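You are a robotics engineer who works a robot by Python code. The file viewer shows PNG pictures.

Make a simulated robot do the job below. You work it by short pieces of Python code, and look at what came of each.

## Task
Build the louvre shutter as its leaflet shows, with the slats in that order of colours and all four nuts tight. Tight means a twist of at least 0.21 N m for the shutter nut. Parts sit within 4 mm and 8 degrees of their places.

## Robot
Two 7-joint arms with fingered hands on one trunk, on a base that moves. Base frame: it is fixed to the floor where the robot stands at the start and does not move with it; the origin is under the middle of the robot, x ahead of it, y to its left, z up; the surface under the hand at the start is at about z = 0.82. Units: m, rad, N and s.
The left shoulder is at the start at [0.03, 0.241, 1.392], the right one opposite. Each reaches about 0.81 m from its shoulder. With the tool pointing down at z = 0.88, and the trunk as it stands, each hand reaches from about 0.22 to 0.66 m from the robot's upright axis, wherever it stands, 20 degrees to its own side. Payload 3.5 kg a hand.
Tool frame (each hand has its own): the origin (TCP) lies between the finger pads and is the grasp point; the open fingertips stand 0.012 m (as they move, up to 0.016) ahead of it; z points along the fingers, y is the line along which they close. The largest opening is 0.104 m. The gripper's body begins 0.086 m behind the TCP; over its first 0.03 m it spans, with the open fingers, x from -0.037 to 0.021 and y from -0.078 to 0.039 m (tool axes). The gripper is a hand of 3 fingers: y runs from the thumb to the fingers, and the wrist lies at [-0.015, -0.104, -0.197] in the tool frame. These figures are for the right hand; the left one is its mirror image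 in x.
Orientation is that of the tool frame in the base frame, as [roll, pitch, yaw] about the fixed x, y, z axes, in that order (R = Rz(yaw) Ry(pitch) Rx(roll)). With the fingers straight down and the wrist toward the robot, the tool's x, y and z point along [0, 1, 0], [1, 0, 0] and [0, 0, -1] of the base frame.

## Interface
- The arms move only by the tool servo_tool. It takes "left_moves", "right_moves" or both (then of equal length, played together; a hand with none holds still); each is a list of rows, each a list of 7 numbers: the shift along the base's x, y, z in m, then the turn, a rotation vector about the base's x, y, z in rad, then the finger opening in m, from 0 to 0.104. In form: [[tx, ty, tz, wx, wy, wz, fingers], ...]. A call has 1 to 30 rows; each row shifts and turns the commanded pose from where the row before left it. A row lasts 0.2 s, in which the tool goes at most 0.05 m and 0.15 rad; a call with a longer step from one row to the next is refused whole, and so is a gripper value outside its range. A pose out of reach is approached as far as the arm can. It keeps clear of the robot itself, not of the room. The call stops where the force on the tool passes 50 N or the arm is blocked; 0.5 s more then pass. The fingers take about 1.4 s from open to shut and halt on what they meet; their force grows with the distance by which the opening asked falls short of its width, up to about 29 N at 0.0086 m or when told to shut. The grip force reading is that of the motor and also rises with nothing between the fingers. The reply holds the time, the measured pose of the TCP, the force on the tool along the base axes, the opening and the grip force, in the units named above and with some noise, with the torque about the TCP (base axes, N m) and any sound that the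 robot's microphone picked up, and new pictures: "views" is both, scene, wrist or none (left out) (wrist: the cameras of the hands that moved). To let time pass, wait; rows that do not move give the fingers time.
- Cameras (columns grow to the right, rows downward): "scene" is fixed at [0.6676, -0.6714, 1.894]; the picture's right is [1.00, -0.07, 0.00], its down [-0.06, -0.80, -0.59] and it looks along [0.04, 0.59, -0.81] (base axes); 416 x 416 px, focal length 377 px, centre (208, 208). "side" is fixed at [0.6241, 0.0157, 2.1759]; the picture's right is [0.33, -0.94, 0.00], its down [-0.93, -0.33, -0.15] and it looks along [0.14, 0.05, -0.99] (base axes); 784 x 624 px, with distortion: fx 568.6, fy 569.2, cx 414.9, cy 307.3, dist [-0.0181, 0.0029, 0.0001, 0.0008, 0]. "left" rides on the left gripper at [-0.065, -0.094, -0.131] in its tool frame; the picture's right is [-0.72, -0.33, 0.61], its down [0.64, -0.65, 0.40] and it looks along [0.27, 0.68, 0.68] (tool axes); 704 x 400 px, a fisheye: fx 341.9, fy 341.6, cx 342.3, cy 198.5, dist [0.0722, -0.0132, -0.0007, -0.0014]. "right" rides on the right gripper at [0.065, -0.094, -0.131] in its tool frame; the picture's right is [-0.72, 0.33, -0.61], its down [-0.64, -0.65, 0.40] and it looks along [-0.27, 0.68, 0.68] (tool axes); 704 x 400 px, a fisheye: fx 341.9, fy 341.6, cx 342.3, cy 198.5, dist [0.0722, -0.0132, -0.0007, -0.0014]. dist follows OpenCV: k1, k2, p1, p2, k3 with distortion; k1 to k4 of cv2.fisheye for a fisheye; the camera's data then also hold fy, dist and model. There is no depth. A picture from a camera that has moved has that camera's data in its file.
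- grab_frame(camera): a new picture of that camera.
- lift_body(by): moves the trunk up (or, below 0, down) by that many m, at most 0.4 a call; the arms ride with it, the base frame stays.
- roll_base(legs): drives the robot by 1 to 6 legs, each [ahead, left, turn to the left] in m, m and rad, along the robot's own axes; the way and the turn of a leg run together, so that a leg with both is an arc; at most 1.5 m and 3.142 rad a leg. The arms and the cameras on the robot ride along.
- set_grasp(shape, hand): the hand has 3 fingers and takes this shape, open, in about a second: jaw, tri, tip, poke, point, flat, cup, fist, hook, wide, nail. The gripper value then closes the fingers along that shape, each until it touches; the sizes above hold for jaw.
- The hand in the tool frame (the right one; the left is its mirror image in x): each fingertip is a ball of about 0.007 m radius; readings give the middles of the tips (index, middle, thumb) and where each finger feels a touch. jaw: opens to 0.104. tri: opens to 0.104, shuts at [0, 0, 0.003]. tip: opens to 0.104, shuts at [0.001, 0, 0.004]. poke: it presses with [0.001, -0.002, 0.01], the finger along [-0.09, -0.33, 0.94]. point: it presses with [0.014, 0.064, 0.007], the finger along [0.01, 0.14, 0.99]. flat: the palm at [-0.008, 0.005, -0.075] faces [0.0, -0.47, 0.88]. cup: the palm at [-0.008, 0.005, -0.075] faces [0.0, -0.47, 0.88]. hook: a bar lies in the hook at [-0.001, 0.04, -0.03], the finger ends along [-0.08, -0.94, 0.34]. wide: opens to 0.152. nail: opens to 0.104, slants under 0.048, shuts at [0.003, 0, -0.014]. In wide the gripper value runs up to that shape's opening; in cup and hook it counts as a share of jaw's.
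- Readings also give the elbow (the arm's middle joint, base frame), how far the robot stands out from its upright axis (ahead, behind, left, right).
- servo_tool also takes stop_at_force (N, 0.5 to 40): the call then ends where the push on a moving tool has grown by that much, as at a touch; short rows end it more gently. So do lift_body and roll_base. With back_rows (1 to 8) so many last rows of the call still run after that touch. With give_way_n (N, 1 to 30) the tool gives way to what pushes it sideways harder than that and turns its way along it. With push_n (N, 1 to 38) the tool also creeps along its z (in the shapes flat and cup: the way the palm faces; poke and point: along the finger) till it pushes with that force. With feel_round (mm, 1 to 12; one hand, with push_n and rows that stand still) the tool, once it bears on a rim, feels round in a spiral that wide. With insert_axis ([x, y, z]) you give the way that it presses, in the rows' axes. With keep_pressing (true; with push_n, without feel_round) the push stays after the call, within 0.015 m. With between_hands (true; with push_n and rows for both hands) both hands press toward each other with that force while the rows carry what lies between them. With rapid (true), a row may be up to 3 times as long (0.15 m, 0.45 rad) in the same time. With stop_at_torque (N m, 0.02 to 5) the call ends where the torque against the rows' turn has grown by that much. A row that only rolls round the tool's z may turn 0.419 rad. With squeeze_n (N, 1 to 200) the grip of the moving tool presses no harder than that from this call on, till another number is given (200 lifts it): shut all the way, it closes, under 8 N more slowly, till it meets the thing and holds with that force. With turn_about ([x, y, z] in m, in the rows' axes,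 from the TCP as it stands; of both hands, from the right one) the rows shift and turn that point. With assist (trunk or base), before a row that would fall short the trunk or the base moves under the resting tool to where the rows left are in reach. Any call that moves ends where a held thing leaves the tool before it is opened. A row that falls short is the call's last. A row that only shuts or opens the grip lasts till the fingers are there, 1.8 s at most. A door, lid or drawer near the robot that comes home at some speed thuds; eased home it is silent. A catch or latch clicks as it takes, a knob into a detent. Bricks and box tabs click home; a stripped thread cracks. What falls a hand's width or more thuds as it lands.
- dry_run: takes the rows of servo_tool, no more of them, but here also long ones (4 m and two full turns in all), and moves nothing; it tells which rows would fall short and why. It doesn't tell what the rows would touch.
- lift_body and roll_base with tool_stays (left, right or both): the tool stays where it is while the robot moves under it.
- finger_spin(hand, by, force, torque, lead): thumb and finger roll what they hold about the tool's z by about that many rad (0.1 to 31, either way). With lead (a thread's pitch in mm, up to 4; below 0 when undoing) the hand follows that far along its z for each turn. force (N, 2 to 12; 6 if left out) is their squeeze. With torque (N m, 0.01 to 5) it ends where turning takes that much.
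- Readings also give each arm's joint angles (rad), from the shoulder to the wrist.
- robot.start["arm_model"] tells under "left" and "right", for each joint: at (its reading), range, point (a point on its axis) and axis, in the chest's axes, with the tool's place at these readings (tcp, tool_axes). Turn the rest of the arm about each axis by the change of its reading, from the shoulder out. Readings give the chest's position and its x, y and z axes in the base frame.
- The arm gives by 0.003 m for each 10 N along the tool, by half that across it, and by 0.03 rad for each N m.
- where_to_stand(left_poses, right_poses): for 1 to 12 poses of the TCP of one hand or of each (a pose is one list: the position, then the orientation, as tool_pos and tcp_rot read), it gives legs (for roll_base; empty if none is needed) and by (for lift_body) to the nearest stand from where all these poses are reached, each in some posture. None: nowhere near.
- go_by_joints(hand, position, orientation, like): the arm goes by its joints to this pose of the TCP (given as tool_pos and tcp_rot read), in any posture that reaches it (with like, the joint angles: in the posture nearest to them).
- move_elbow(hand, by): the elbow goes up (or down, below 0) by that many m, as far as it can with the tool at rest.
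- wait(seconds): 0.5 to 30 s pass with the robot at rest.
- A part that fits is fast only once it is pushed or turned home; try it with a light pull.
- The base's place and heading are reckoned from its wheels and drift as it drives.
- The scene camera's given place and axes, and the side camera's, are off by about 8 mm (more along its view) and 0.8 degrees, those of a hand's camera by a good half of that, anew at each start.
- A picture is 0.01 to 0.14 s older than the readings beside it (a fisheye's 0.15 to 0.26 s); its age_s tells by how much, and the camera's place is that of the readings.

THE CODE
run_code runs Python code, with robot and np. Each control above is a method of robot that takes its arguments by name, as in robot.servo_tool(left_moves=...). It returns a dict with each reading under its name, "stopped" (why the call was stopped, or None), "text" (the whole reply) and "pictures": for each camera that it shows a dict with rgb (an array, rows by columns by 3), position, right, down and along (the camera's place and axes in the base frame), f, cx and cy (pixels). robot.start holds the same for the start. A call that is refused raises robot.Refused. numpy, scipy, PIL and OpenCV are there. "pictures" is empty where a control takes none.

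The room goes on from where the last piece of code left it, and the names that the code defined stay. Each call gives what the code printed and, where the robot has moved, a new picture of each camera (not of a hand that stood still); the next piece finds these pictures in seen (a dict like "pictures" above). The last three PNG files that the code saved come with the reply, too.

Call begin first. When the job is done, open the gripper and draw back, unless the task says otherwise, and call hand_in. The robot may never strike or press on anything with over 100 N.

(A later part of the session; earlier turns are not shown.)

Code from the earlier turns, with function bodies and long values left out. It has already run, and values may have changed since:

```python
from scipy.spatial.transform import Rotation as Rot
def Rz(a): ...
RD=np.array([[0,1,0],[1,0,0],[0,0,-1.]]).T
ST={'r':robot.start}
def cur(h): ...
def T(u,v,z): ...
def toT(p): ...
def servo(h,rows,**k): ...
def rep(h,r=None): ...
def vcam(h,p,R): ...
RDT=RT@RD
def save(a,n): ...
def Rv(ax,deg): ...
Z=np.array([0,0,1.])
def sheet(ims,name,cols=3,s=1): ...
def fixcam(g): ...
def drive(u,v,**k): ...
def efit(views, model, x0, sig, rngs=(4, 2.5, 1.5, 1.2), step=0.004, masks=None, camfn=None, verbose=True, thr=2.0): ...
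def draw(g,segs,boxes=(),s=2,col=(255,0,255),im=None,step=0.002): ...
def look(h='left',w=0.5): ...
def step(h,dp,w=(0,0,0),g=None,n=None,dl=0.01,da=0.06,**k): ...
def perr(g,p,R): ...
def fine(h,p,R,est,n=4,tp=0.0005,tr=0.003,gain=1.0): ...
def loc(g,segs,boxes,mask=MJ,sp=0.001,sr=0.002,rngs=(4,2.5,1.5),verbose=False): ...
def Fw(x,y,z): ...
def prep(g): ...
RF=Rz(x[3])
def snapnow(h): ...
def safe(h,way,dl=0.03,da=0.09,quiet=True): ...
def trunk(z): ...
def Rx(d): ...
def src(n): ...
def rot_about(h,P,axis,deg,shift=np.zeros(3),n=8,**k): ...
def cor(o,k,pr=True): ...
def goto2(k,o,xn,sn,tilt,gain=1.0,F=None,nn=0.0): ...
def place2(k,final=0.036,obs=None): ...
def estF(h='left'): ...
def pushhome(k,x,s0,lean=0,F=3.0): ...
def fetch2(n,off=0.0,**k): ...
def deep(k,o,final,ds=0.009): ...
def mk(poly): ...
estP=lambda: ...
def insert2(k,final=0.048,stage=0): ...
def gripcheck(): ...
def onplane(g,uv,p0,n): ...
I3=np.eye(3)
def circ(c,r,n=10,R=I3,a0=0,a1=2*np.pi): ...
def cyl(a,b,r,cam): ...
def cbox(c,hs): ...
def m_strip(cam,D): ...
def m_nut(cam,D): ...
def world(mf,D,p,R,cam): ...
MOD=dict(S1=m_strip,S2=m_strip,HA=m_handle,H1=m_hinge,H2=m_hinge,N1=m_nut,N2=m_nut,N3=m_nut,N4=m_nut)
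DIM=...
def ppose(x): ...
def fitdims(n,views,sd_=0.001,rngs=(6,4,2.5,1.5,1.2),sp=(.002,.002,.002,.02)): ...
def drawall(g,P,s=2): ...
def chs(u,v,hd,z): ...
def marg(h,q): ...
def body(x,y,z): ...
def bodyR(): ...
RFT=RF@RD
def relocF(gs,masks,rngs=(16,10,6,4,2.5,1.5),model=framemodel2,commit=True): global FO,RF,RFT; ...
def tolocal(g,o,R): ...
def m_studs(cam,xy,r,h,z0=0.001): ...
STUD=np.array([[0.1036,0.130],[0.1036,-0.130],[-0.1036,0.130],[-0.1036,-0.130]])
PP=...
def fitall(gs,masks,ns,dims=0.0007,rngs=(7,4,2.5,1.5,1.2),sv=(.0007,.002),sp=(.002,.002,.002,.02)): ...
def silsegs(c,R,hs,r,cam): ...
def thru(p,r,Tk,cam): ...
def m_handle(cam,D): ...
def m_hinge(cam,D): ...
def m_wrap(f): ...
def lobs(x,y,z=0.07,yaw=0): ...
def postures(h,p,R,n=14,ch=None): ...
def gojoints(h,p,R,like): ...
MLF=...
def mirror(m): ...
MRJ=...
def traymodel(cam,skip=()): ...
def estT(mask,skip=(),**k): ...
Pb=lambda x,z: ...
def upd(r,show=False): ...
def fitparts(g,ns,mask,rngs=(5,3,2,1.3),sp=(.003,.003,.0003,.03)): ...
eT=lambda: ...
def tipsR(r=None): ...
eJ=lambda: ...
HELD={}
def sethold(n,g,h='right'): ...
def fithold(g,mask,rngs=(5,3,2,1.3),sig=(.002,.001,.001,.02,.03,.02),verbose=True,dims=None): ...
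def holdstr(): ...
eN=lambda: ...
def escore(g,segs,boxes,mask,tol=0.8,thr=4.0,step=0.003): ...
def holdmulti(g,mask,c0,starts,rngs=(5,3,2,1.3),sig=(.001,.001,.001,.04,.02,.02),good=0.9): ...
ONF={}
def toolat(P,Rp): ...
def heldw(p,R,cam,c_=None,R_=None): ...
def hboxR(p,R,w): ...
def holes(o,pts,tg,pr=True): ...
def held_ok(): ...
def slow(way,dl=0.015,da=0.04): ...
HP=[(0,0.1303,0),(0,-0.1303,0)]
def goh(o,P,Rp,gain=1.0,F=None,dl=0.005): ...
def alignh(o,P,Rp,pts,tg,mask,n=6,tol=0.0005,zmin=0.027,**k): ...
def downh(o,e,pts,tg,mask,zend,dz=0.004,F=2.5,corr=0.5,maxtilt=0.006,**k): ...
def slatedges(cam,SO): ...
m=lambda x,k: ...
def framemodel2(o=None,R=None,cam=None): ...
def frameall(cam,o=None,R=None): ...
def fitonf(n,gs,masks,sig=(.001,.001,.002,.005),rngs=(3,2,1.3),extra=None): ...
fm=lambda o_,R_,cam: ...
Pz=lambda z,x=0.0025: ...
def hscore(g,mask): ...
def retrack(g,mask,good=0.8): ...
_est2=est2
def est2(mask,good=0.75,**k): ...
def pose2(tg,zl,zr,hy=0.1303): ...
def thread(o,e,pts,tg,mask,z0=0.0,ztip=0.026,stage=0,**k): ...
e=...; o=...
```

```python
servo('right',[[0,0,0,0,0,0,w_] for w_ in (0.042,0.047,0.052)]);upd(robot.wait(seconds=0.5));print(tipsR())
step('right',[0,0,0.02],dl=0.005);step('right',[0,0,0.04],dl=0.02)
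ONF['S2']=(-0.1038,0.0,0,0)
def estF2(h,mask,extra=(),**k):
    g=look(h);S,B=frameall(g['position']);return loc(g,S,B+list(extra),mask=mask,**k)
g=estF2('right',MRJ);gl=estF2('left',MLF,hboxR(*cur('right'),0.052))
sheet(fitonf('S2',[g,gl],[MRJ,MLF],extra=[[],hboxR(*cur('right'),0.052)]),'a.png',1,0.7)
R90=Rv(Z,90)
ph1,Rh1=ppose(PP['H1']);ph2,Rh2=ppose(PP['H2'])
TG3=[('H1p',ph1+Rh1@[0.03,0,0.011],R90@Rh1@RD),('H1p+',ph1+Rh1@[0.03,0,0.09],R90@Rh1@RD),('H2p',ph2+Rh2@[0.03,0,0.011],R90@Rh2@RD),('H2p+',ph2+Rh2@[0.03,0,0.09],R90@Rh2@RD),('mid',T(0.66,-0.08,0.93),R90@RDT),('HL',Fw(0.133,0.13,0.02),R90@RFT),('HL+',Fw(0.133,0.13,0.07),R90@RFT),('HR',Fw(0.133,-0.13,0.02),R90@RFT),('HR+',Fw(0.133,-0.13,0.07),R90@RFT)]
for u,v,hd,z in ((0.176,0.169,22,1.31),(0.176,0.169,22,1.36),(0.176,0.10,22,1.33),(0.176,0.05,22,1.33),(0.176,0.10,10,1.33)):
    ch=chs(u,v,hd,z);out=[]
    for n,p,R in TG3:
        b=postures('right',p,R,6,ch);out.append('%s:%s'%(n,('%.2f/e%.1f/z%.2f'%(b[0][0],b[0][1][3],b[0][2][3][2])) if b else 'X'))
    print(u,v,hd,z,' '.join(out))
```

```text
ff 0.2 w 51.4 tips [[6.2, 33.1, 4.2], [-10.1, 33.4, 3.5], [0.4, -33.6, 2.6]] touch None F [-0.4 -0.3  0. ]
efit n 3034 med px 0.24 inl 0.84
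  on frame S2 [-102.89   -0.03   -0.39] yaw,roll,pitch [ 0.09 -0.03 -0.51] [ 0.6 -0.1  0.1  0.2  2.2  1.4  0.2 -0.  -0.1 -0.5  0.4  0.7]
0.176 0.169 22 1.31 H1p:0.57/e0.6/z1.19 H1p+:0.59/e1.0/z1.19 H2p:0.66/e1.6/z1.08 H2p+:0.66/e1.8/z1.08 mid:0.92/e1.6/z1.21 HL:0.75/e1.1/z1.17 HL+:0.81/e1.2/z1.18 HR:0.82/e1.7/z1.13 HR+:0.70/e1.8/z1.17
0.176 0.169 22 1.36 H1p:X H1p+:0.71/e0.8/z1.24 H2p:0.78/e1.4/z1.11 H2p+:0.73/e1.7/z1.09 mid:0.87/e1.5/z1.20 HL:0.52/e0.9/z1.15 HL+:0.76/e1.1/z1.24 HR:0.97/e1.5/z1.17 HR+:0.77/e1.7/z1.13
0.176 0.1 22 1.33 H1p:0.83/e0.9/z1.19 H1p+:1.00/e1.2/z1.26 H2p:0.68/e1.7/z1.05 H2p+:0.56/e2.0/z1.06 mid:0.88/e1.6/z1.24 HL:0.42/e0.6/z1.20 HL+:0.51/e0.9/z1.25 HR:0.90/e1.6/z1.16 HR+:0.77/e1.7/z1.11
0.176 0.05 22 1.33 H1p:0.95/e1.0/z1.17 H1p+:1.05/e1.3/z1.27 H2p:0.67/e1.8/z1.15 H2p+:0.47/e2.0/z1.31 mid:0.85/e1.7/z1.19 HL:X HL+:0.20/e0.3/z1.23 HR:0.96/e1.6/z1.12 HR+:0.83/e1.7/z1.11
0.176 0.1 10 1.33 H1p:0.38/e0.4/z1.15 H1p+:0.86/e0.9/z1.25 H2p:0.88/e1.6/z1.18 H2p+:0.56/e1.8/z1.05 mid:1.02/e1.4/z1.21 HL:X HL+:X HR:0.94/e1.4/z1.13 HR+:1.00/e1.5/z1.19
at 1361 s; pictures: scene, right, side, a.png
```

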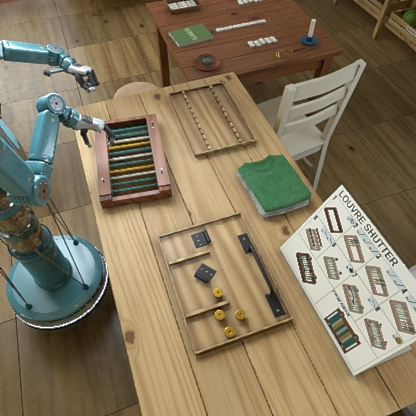

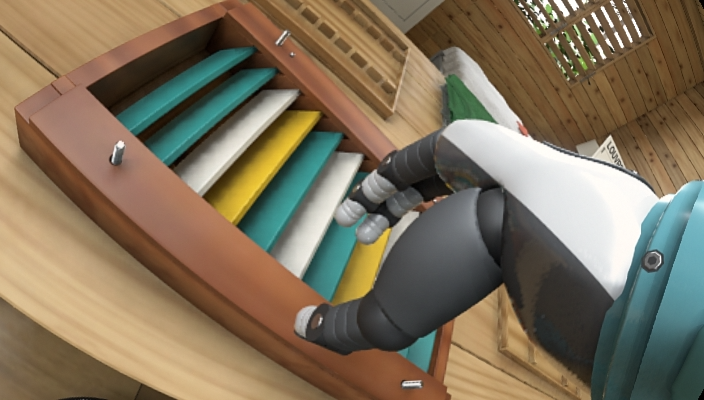

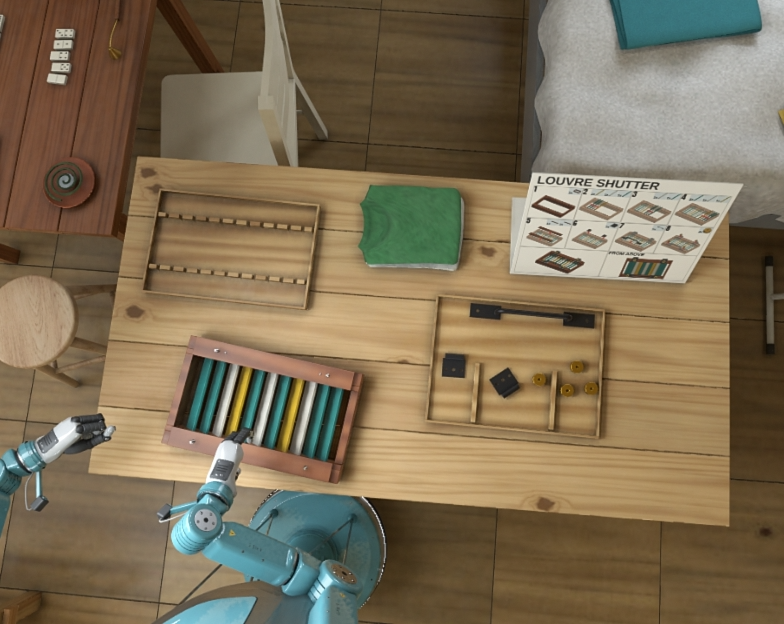

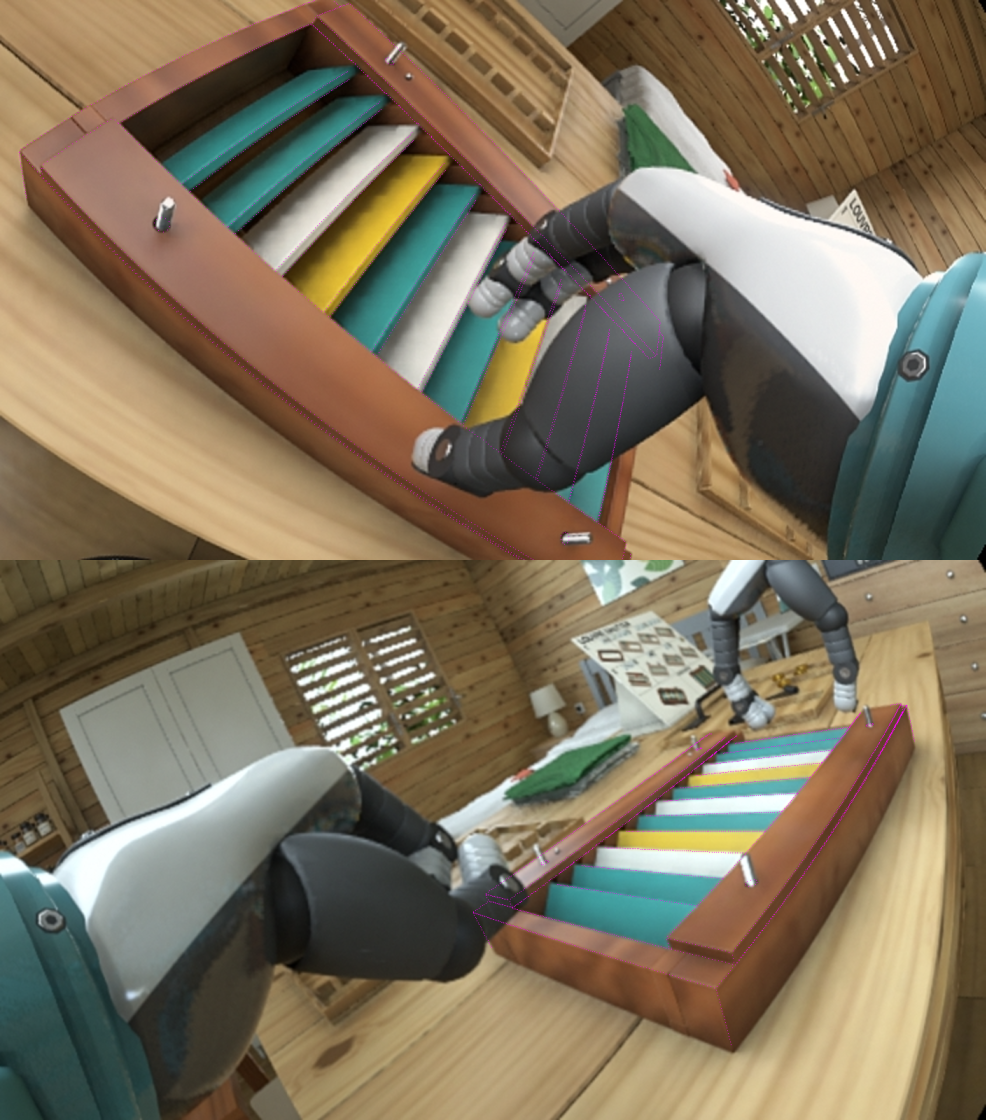

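```python
ONF['S2']=(-0.1030,0.0,0,0.0015)
p,R=cur('right');safe('right',[(p+[0,0,0.06],RFT)]);p,R=cur('left');safe('left',[(p+[0,0,0.06],R)])
drive(0.176,0.14);trunk(1.31)
safe('left',[lobs(0.04,0.28,0.075)])
upd(robot.set_grasp(shape='tip',hand='right'));servo('right',[[0,0,0,0,0,0,0.051]])
safe('right',[(Fw(0.10,0.03,0.10),Rv(Z,45)@RFT),(Fw(0.133,0.13,0.07),R90@RFT)]);rep('right');print(ST['r']['right_elbow'])
g=look('right');gl=fixcam(snapnow('left'))
ims=relocF([g,gl],[MRJ,MLF],model=fm);sheet(ims,'a.png',1,0.8)
```

```text
base [ 0.1735  0.1441 21.2109]
chest [0.1517, 0.1953, 1.3129]
right T [0.6943 0.3193 0.9356] rpy [-3.134 -0.005 -3.029] F [ 1.6 -0.6  0.1] w 0.0512 ff 0.0 q [0.836, 0.145, -0.719, 1.194, 0.873, -1.168, -0.489]
[0.5076, 0.1276, 1.1115]
efit n 1545 med px 0.26 inl 0.81
[1.74 0.73 0.24] -0.007 [[-0.6 -0.7  0.4  7.  -3.9 -1.1]
 [ 0.6  0.6 -0.6 -1.1  0.8  2.3]]
at 1374 s; pictures: scene, right, left, side, a.png
```

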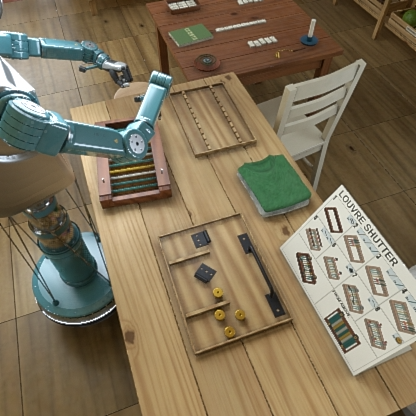

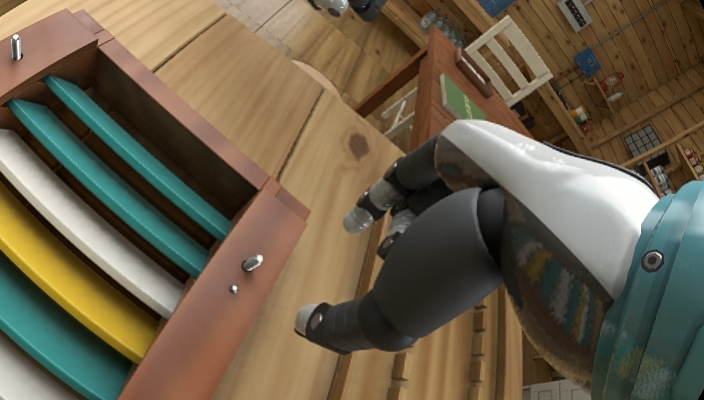

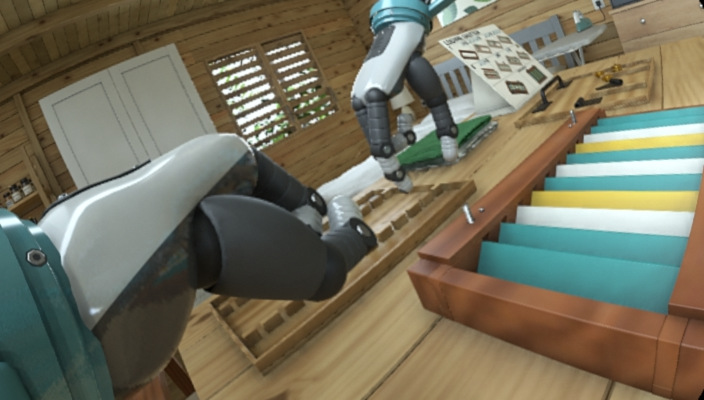

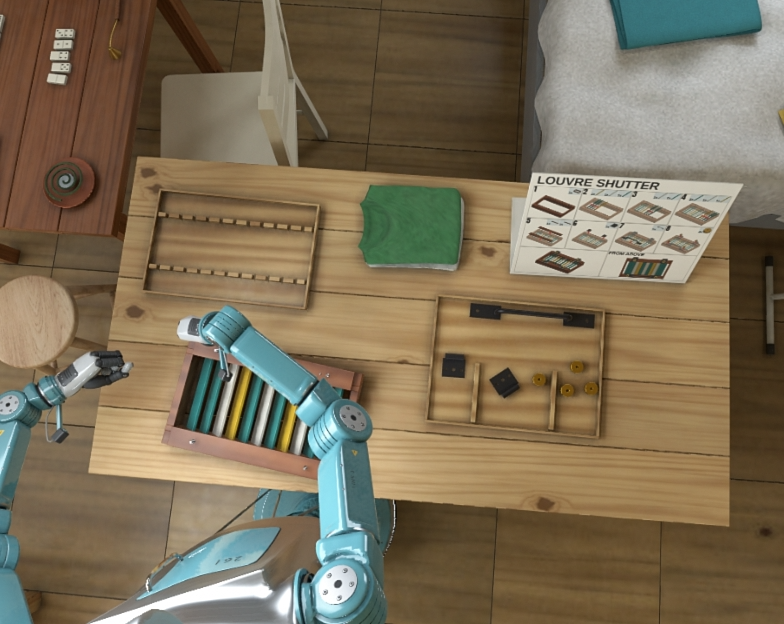

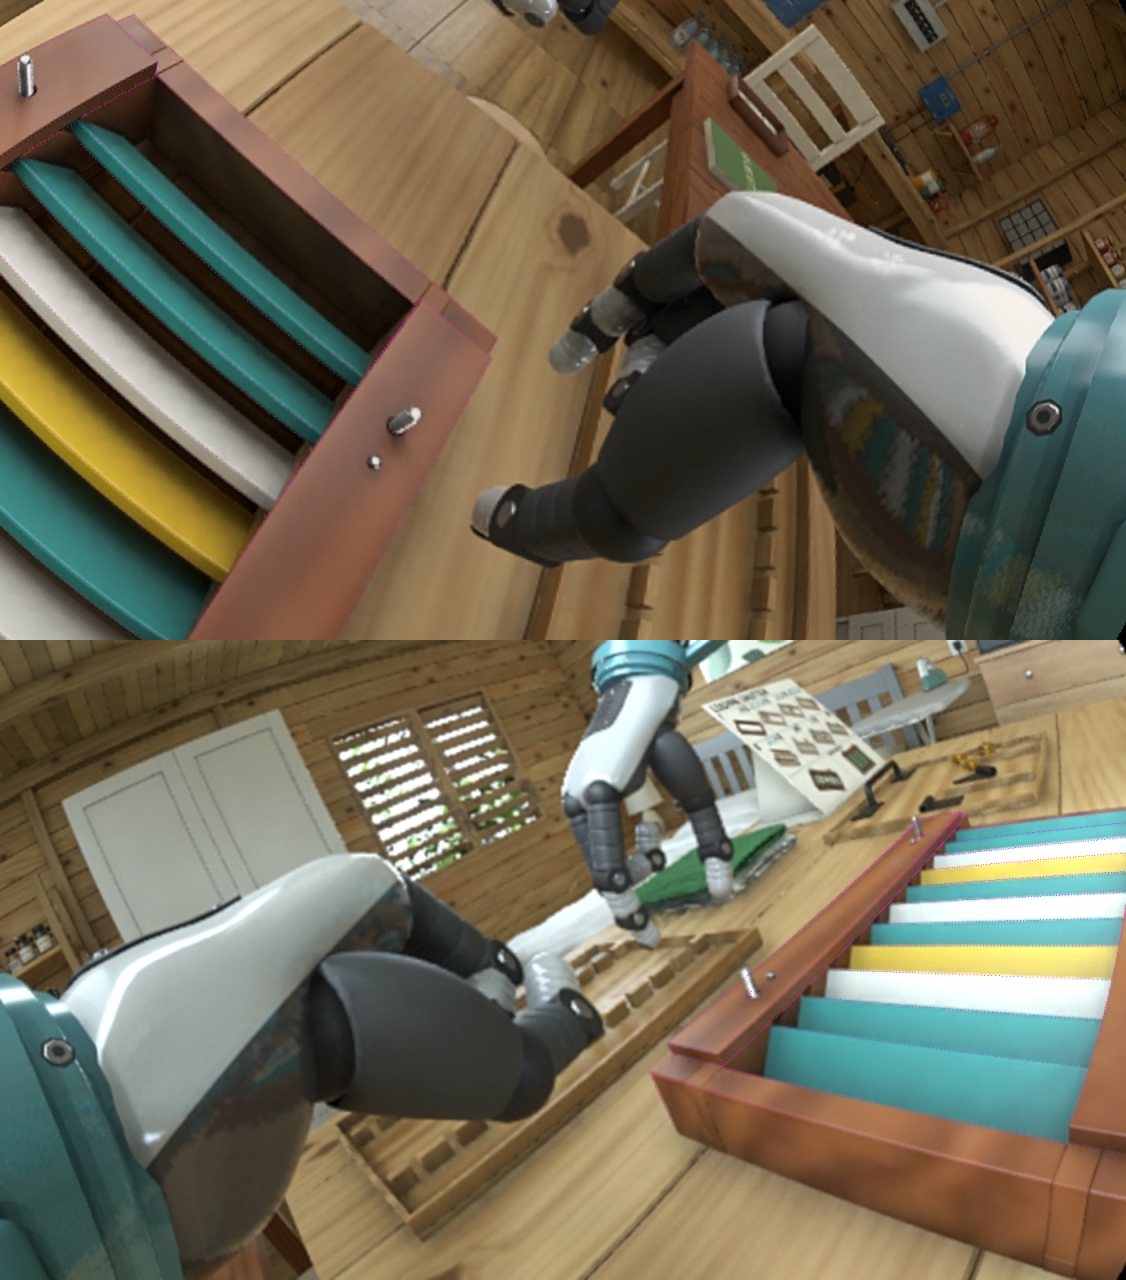

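```python
def hingegrip(n,z,dx=0.0305):
    p,R=ppose(PP[n]);return np.r_[(p+R[:,0]*dx)[:2],z],R90@R@RD
safe('right',[(Fw(0.133,0.0,0.09),R90@RFT),(T(0.66,-0.08,0.95),R90@RDT),hingegrip('H1',0.90)])
g=look('right');im=fitparts(g,list(PP),MRJ,rngs=(8,5,3,2,1.3),sp=(.003,.003,.0005,.02));rep('right');save(im,'a.png')
```

```text
move right err 0.0041 0.004 right T [0.6751 0.1856 0.9552] rpy [-3.138  0.001 -3.026] F [0.6 0.7 1. ] w 0.0512 ff 0.1 q [0.611, 0.511, -0.586, 1.682, 1.012, -1.283, -0.464]
move right err 0.0040 0.003 right T [ 0.6962 -0.2197  0.8997] rpy [-3.139 -0.001 -2.881] F [-0.3  0.4 -0.2] w 0.0512 ff 0.0 q [0.175, 1.063, -0.094, 1.08, 1.754, -1.424, -1.703]
efit n 137 med px 0.12 inl 0.93
   HA [ 801.6 -397.9  827.6] -1.47 moved [0. 0. 0.]
   H1 [ 662.4 -221.6  827.7] -0.1 moved [ 0.5 -0.6  0.3]
   H2 [ 646.8 -337.2  827.7] -144.02 moved [ 0.8 -0.2 -0.3]
   N1 [ 652.2 -419.5  832.4] 0.0 moved [0. 0. 0.]
   N2 [ 633.3 -484.   832.4] 0.0 moved [0. 0. 0.]
   N3 [ 689.  -504.1  832.4] -0.0 moved [0. 0. 0.]
   N4 [ 639.5 -540.6  832.1] 0.0 moved [0. 0. 0.]
right T [ 0.6964 -0.2196  0.8998] rpy [-3.137 -0.001 -2.881] F [-0.7  0.3  0.6] w 0.0512 ff 0.0 q [0.173, 1.065, -0.094, 1.082, 1.752, -1.422, -1.702]
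at 1380 s; pictures: scene, right, side, a.png
```

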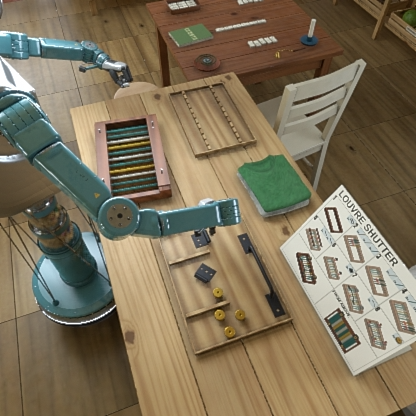

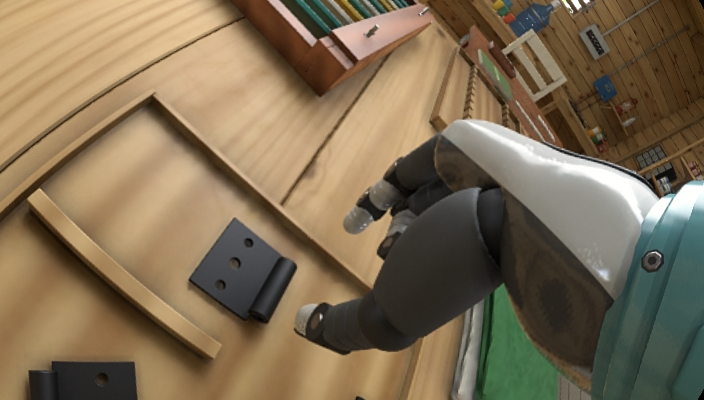

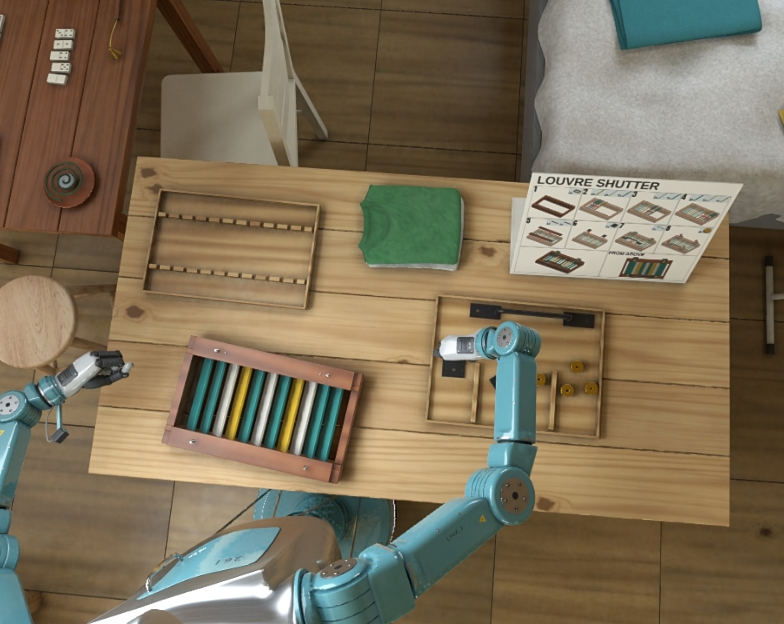

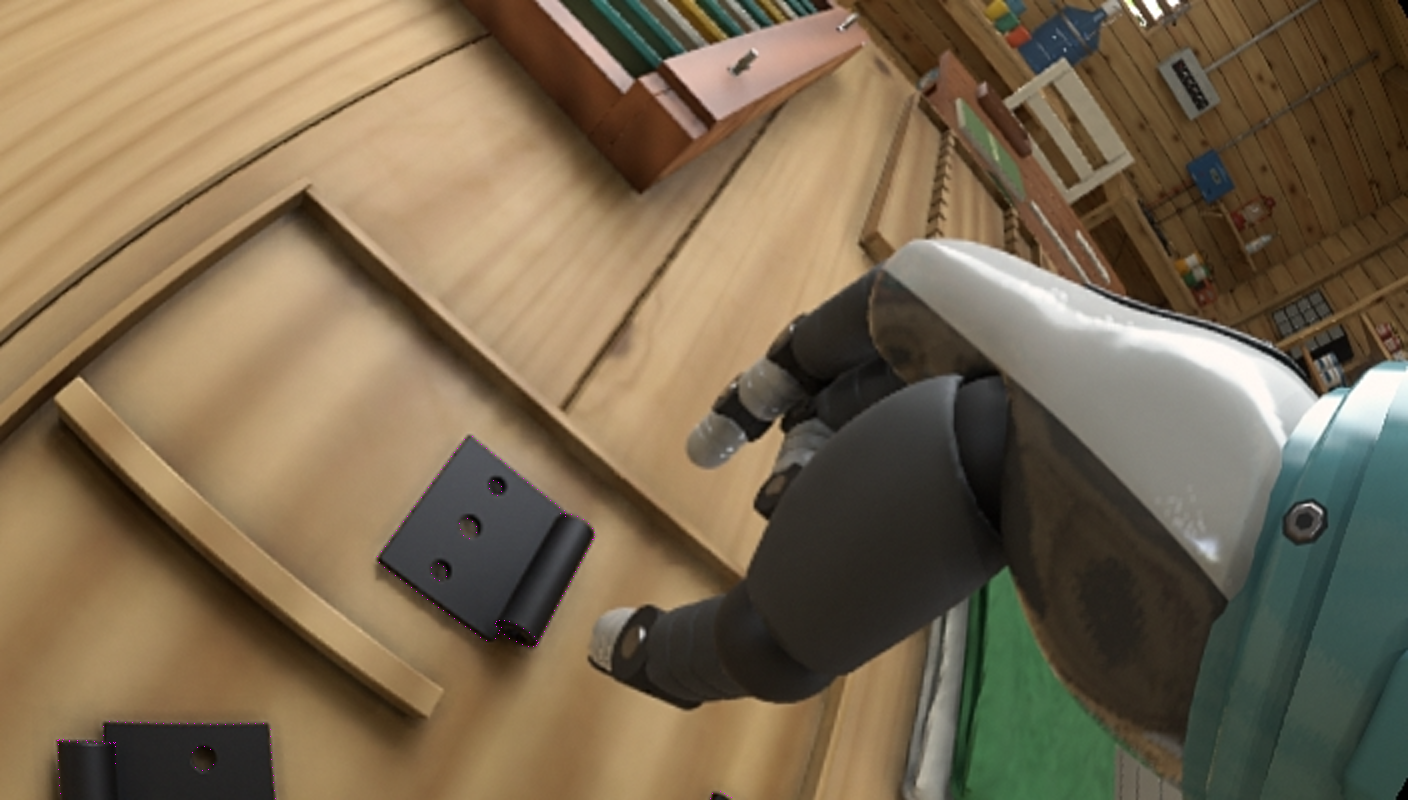

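```python
def touchdown(P,Rt,est,zt,zs=(0.858,0.845)):
    Pz=lambda z:np.r_[P[:2],z]
    g=fine('right',Pz(zs[0]),Rt,est,n=3,tp=0.0008,tr=0.008)
    dp,w=perr(g,Pz(zs[1]),Rt);step('right',dp,w,dl=0.004,stop_at_force=2.5)
    g=est();dp,w=perr(g,Pz(zt),Rt);print('  last',(toT(dp)*1000).round(1));r=step('right',dp,w,dl=0.0015,stop_at_force=2.5)
    g=est();print('  off',(toT(perr(g,Pz(zt),Rt)[0])*1000).round(1),tipsR());return g
def pickhinge(n,sq=7):
    P,Rt=hingegrip(n,0.85,0.0305);g=touchdown(P,Rt,eJ,0.8372)
    r=servo('right',[[0,0,0,0,0,0,0.046],[0,0,0,0,0,0,0.0],[0,0,0,0,0,0,0.0]],squeeze_n=sq);g=look('right');print(tipsR())
    fitparts(g,[n],MRJ);HELD.clear();sethold(n,g);HELD['R0']=(R90@RD).T;print(holdstr())
    step('right',[0,0,0.008],dl=0.002)
    for i in range(2):
        g=look('right',1.0);print(tipsR());s,im=holdmulti(g,MRJ,HELD['c'],[tuple(np.degrees(Rot.from_matrix(HELD['R']@HELD['R0'].T).as_rotvec()))]+[(0,b,a) for b in (0,-5,-10,5) for a in (0,-3,3)],sig=(.001,.001,.001,.04,.06,.04),good=0.75)
    save(im,'a.png')
pickhinge('H1')
```

```text
fine 0 [ -2.87  -2.55 -41.76] [ 5.8 -1.3 -1.1] dx [-0.1  0.1 -0.  -0.8  0.2 -0.3]
  fine 1 [ 0.42 -0.83  0.26] [-2.8  0.7 -0.6] dx [-0.1  0.8 -0.5  0.  -0.5 -1.4]
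  fine 2 [ 0.18  0.69 -0.11] [ 4.7 -1.4 -0.7] dx [-0.1  0.9 -1.3 -0.  -1.  -1.8]
  last [-0.5  0.4 -8. ]
STOPPED: stopped in row 6 (right hand): the force on the tool changed by as much as was asked; the commanded pose now lies on the row's line, as far along as the tool got
  off [-0.4 -0.2 -0.3] ff 0.1 w 51.2 tips [[0.8, 31.9, 4.0], [-8.6, -3.9, -47.9], [0.2, -34.2, 2.9]] touch [[3.0, 34.3, 12.2], None, [3.6, -38.3, 12.2]] F [-0.4  0.2  1.3]
ff 6.6 w 36.7 tips [[0.4, 25.9, 4.1], [-9.5, -3.0, -57.9], [-0.1, -26.5, 2.5]] touch [[0.7, 24.3, 5.2], None, [1.1, -25.0, 5.5]] F [ 0.1 -0.4  3.4]
efit n 118 med px 0.14 inl 0.93
   H1 [ 662.2 -221.9  827.8] -0.15 moved [-0.2 -0.3  0. ]
c [30.9 -0.3 10.2] rot [0.18 0.06 0.17]
ff 7.4 w 36.4 tips [[0.4, 25.9, 4.1], [-9.5, -3.0, -57.9], [-0.1, -26.5, 2.5]] touch [[0.5, 22.2, 4.2], None, [-0.5, -22.7, 3.2]] F [-0.2 -0.1 -1.1]
  held 0.66 c [29.7  0.9 13.6] rot [-1.87 -7.03 -0.46]
ff 6.8 w 36.4 tips [[0.4, 25.9, 4.1], [-9.5, -3.0, -57.9], [-0.1, -26.5, 2.5]] touch [[-0.2, 23.1, 3.1], None, [0.0, -22.9, 3.4]] F [-0.1  0.2 -1. ]
  held 0.60 c [29.8  0.7 13.2] rot [-1.47 -4.84 -0.31]
at 1392 s; pictures: scene, right, side, a.png
```

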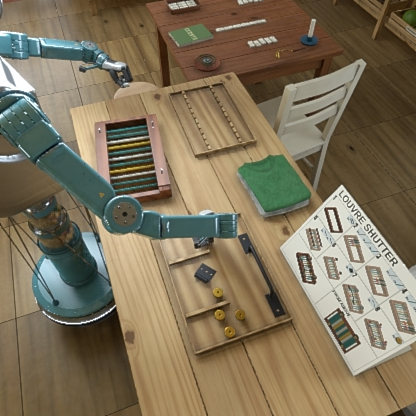

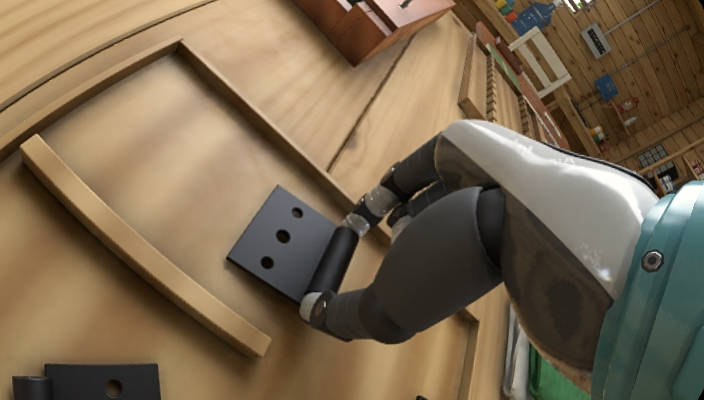

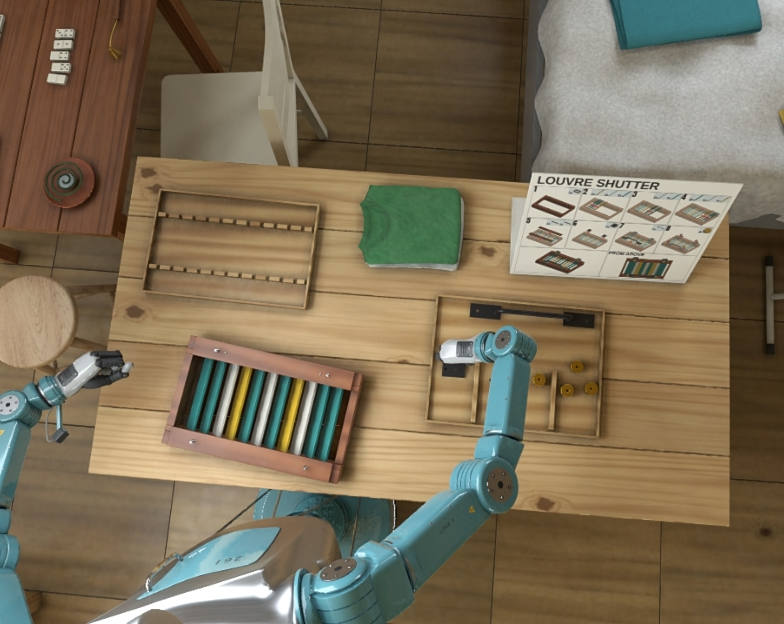

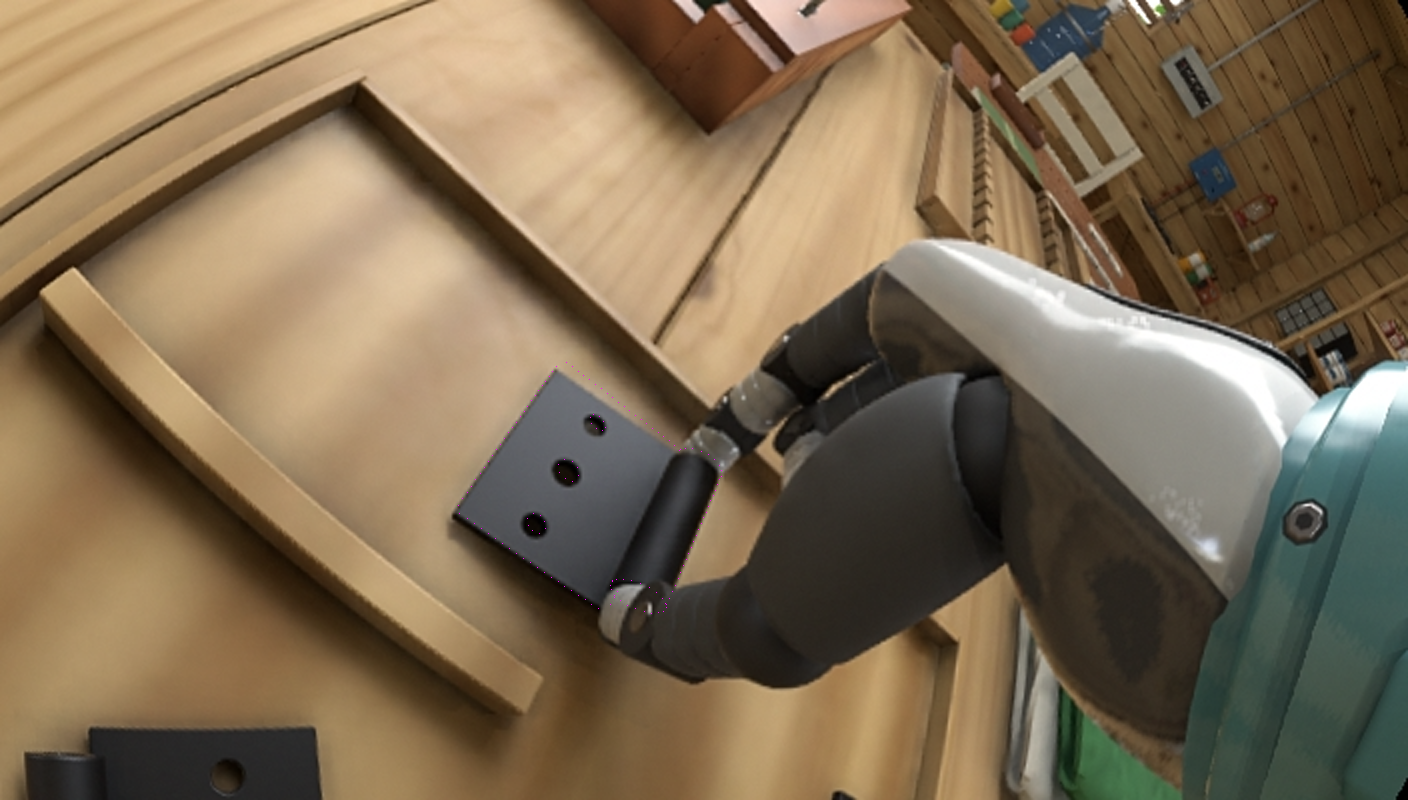

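```python
KN=np.array([0.02946,0,0.0077])
def hingefit(g,mask,droops=(0,5,10,15,20,30),good=0.8,K=(0.0012,0,0.0028)):
    n=HELD['n'];v=dict(vcam(g['hand'],np.zeros(3),I3),rgb=g['rgb'],f32b=prep(g));best=None
    for d in droops:
        for a in (0,-3,3):
            R0=Rot.from_rotvec(np.radians([0,0,a])).as_matrix()@Rv([0,1,0],-d)@HELD['R0']
            def pr(x): R=Rot.from_rotvec(x[3:6]).as_matrix()@R0;return np.array(K)+x[:3]-R@KN,R
            m=lambda x,k:world(MOD[n],DIM[n],*pr(x),v['position'])
            x,sd=efit([v],m,np.zeros(6),(.001,.001,.001,.03,.06,.04),rngs=(5,3,2,1.3),step=0.002,masks=[mask],verbose=False);s=escore(v,*m(x,0),mask)
            if best is None or s>best[0]: best=(s,*pr(x),draw(v,*m(x,0),s=4,step=0.001)[600:1400,800:1800],np.array(K)+x[:3])
        if best[0]>good: break
    HELD.update(c=best[1],R=best[2]);print('  held %.2f'%best[0],holdstr(),'knuckle',(best[4]*1000).round(1));return best[0],best[3]
s,im0=hingefit(g:=look('right'),MRJ)
step('right',[0,0,0.010],dl=0.002)
s,im1=hingefit(g:=look('right',1.0),MRJ);print(tipsR())
s,im2=hingefit(g:=look('right',2.0),MRJ);print(tipsR())
sheet([im0,im2],'a.png',2,0.8)
```

```text
held 0.79 c [29.5 -0.7 14.8] rot [ 0.04 -9.81 -0.1 ] knuckle [ 1.7 -0.7  2.2]
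  held 0.93 c [27.4 -1.  18.3] rot [  0.48 -17.8   -0.11] knuckle [ 1.7 -0.9  2. ]
ff 6.5 w 36.4 tips [[0.4, 25.9, 4.1], [-9.5, -3.0, -57.9], [-0.1, -26.5, 2.5]] touch [[-0.5, 23.2, 2.5], None, [-0.7, -23.3, 2.8]] F [-0.   0.  -1.2]
  held 0.92 c [27.4 -1.  18.4] rot [  0.38 -17.59  -0.13] knuckle [ 1.6 -0.9  2.1]
ff 7.0 w 36.4 tips [[0.4, 25.9, 4.1], [-9.5, -3.0, -57.9], [-0.1, -26.5, 2.5]] touch [[-0.3, 22.8, 3.2], None, [0.7, -22.8, 3.3]] F [ 0.  -0.  -1.2]
at 1397 s; pictures: scene, right, side, a.png
```

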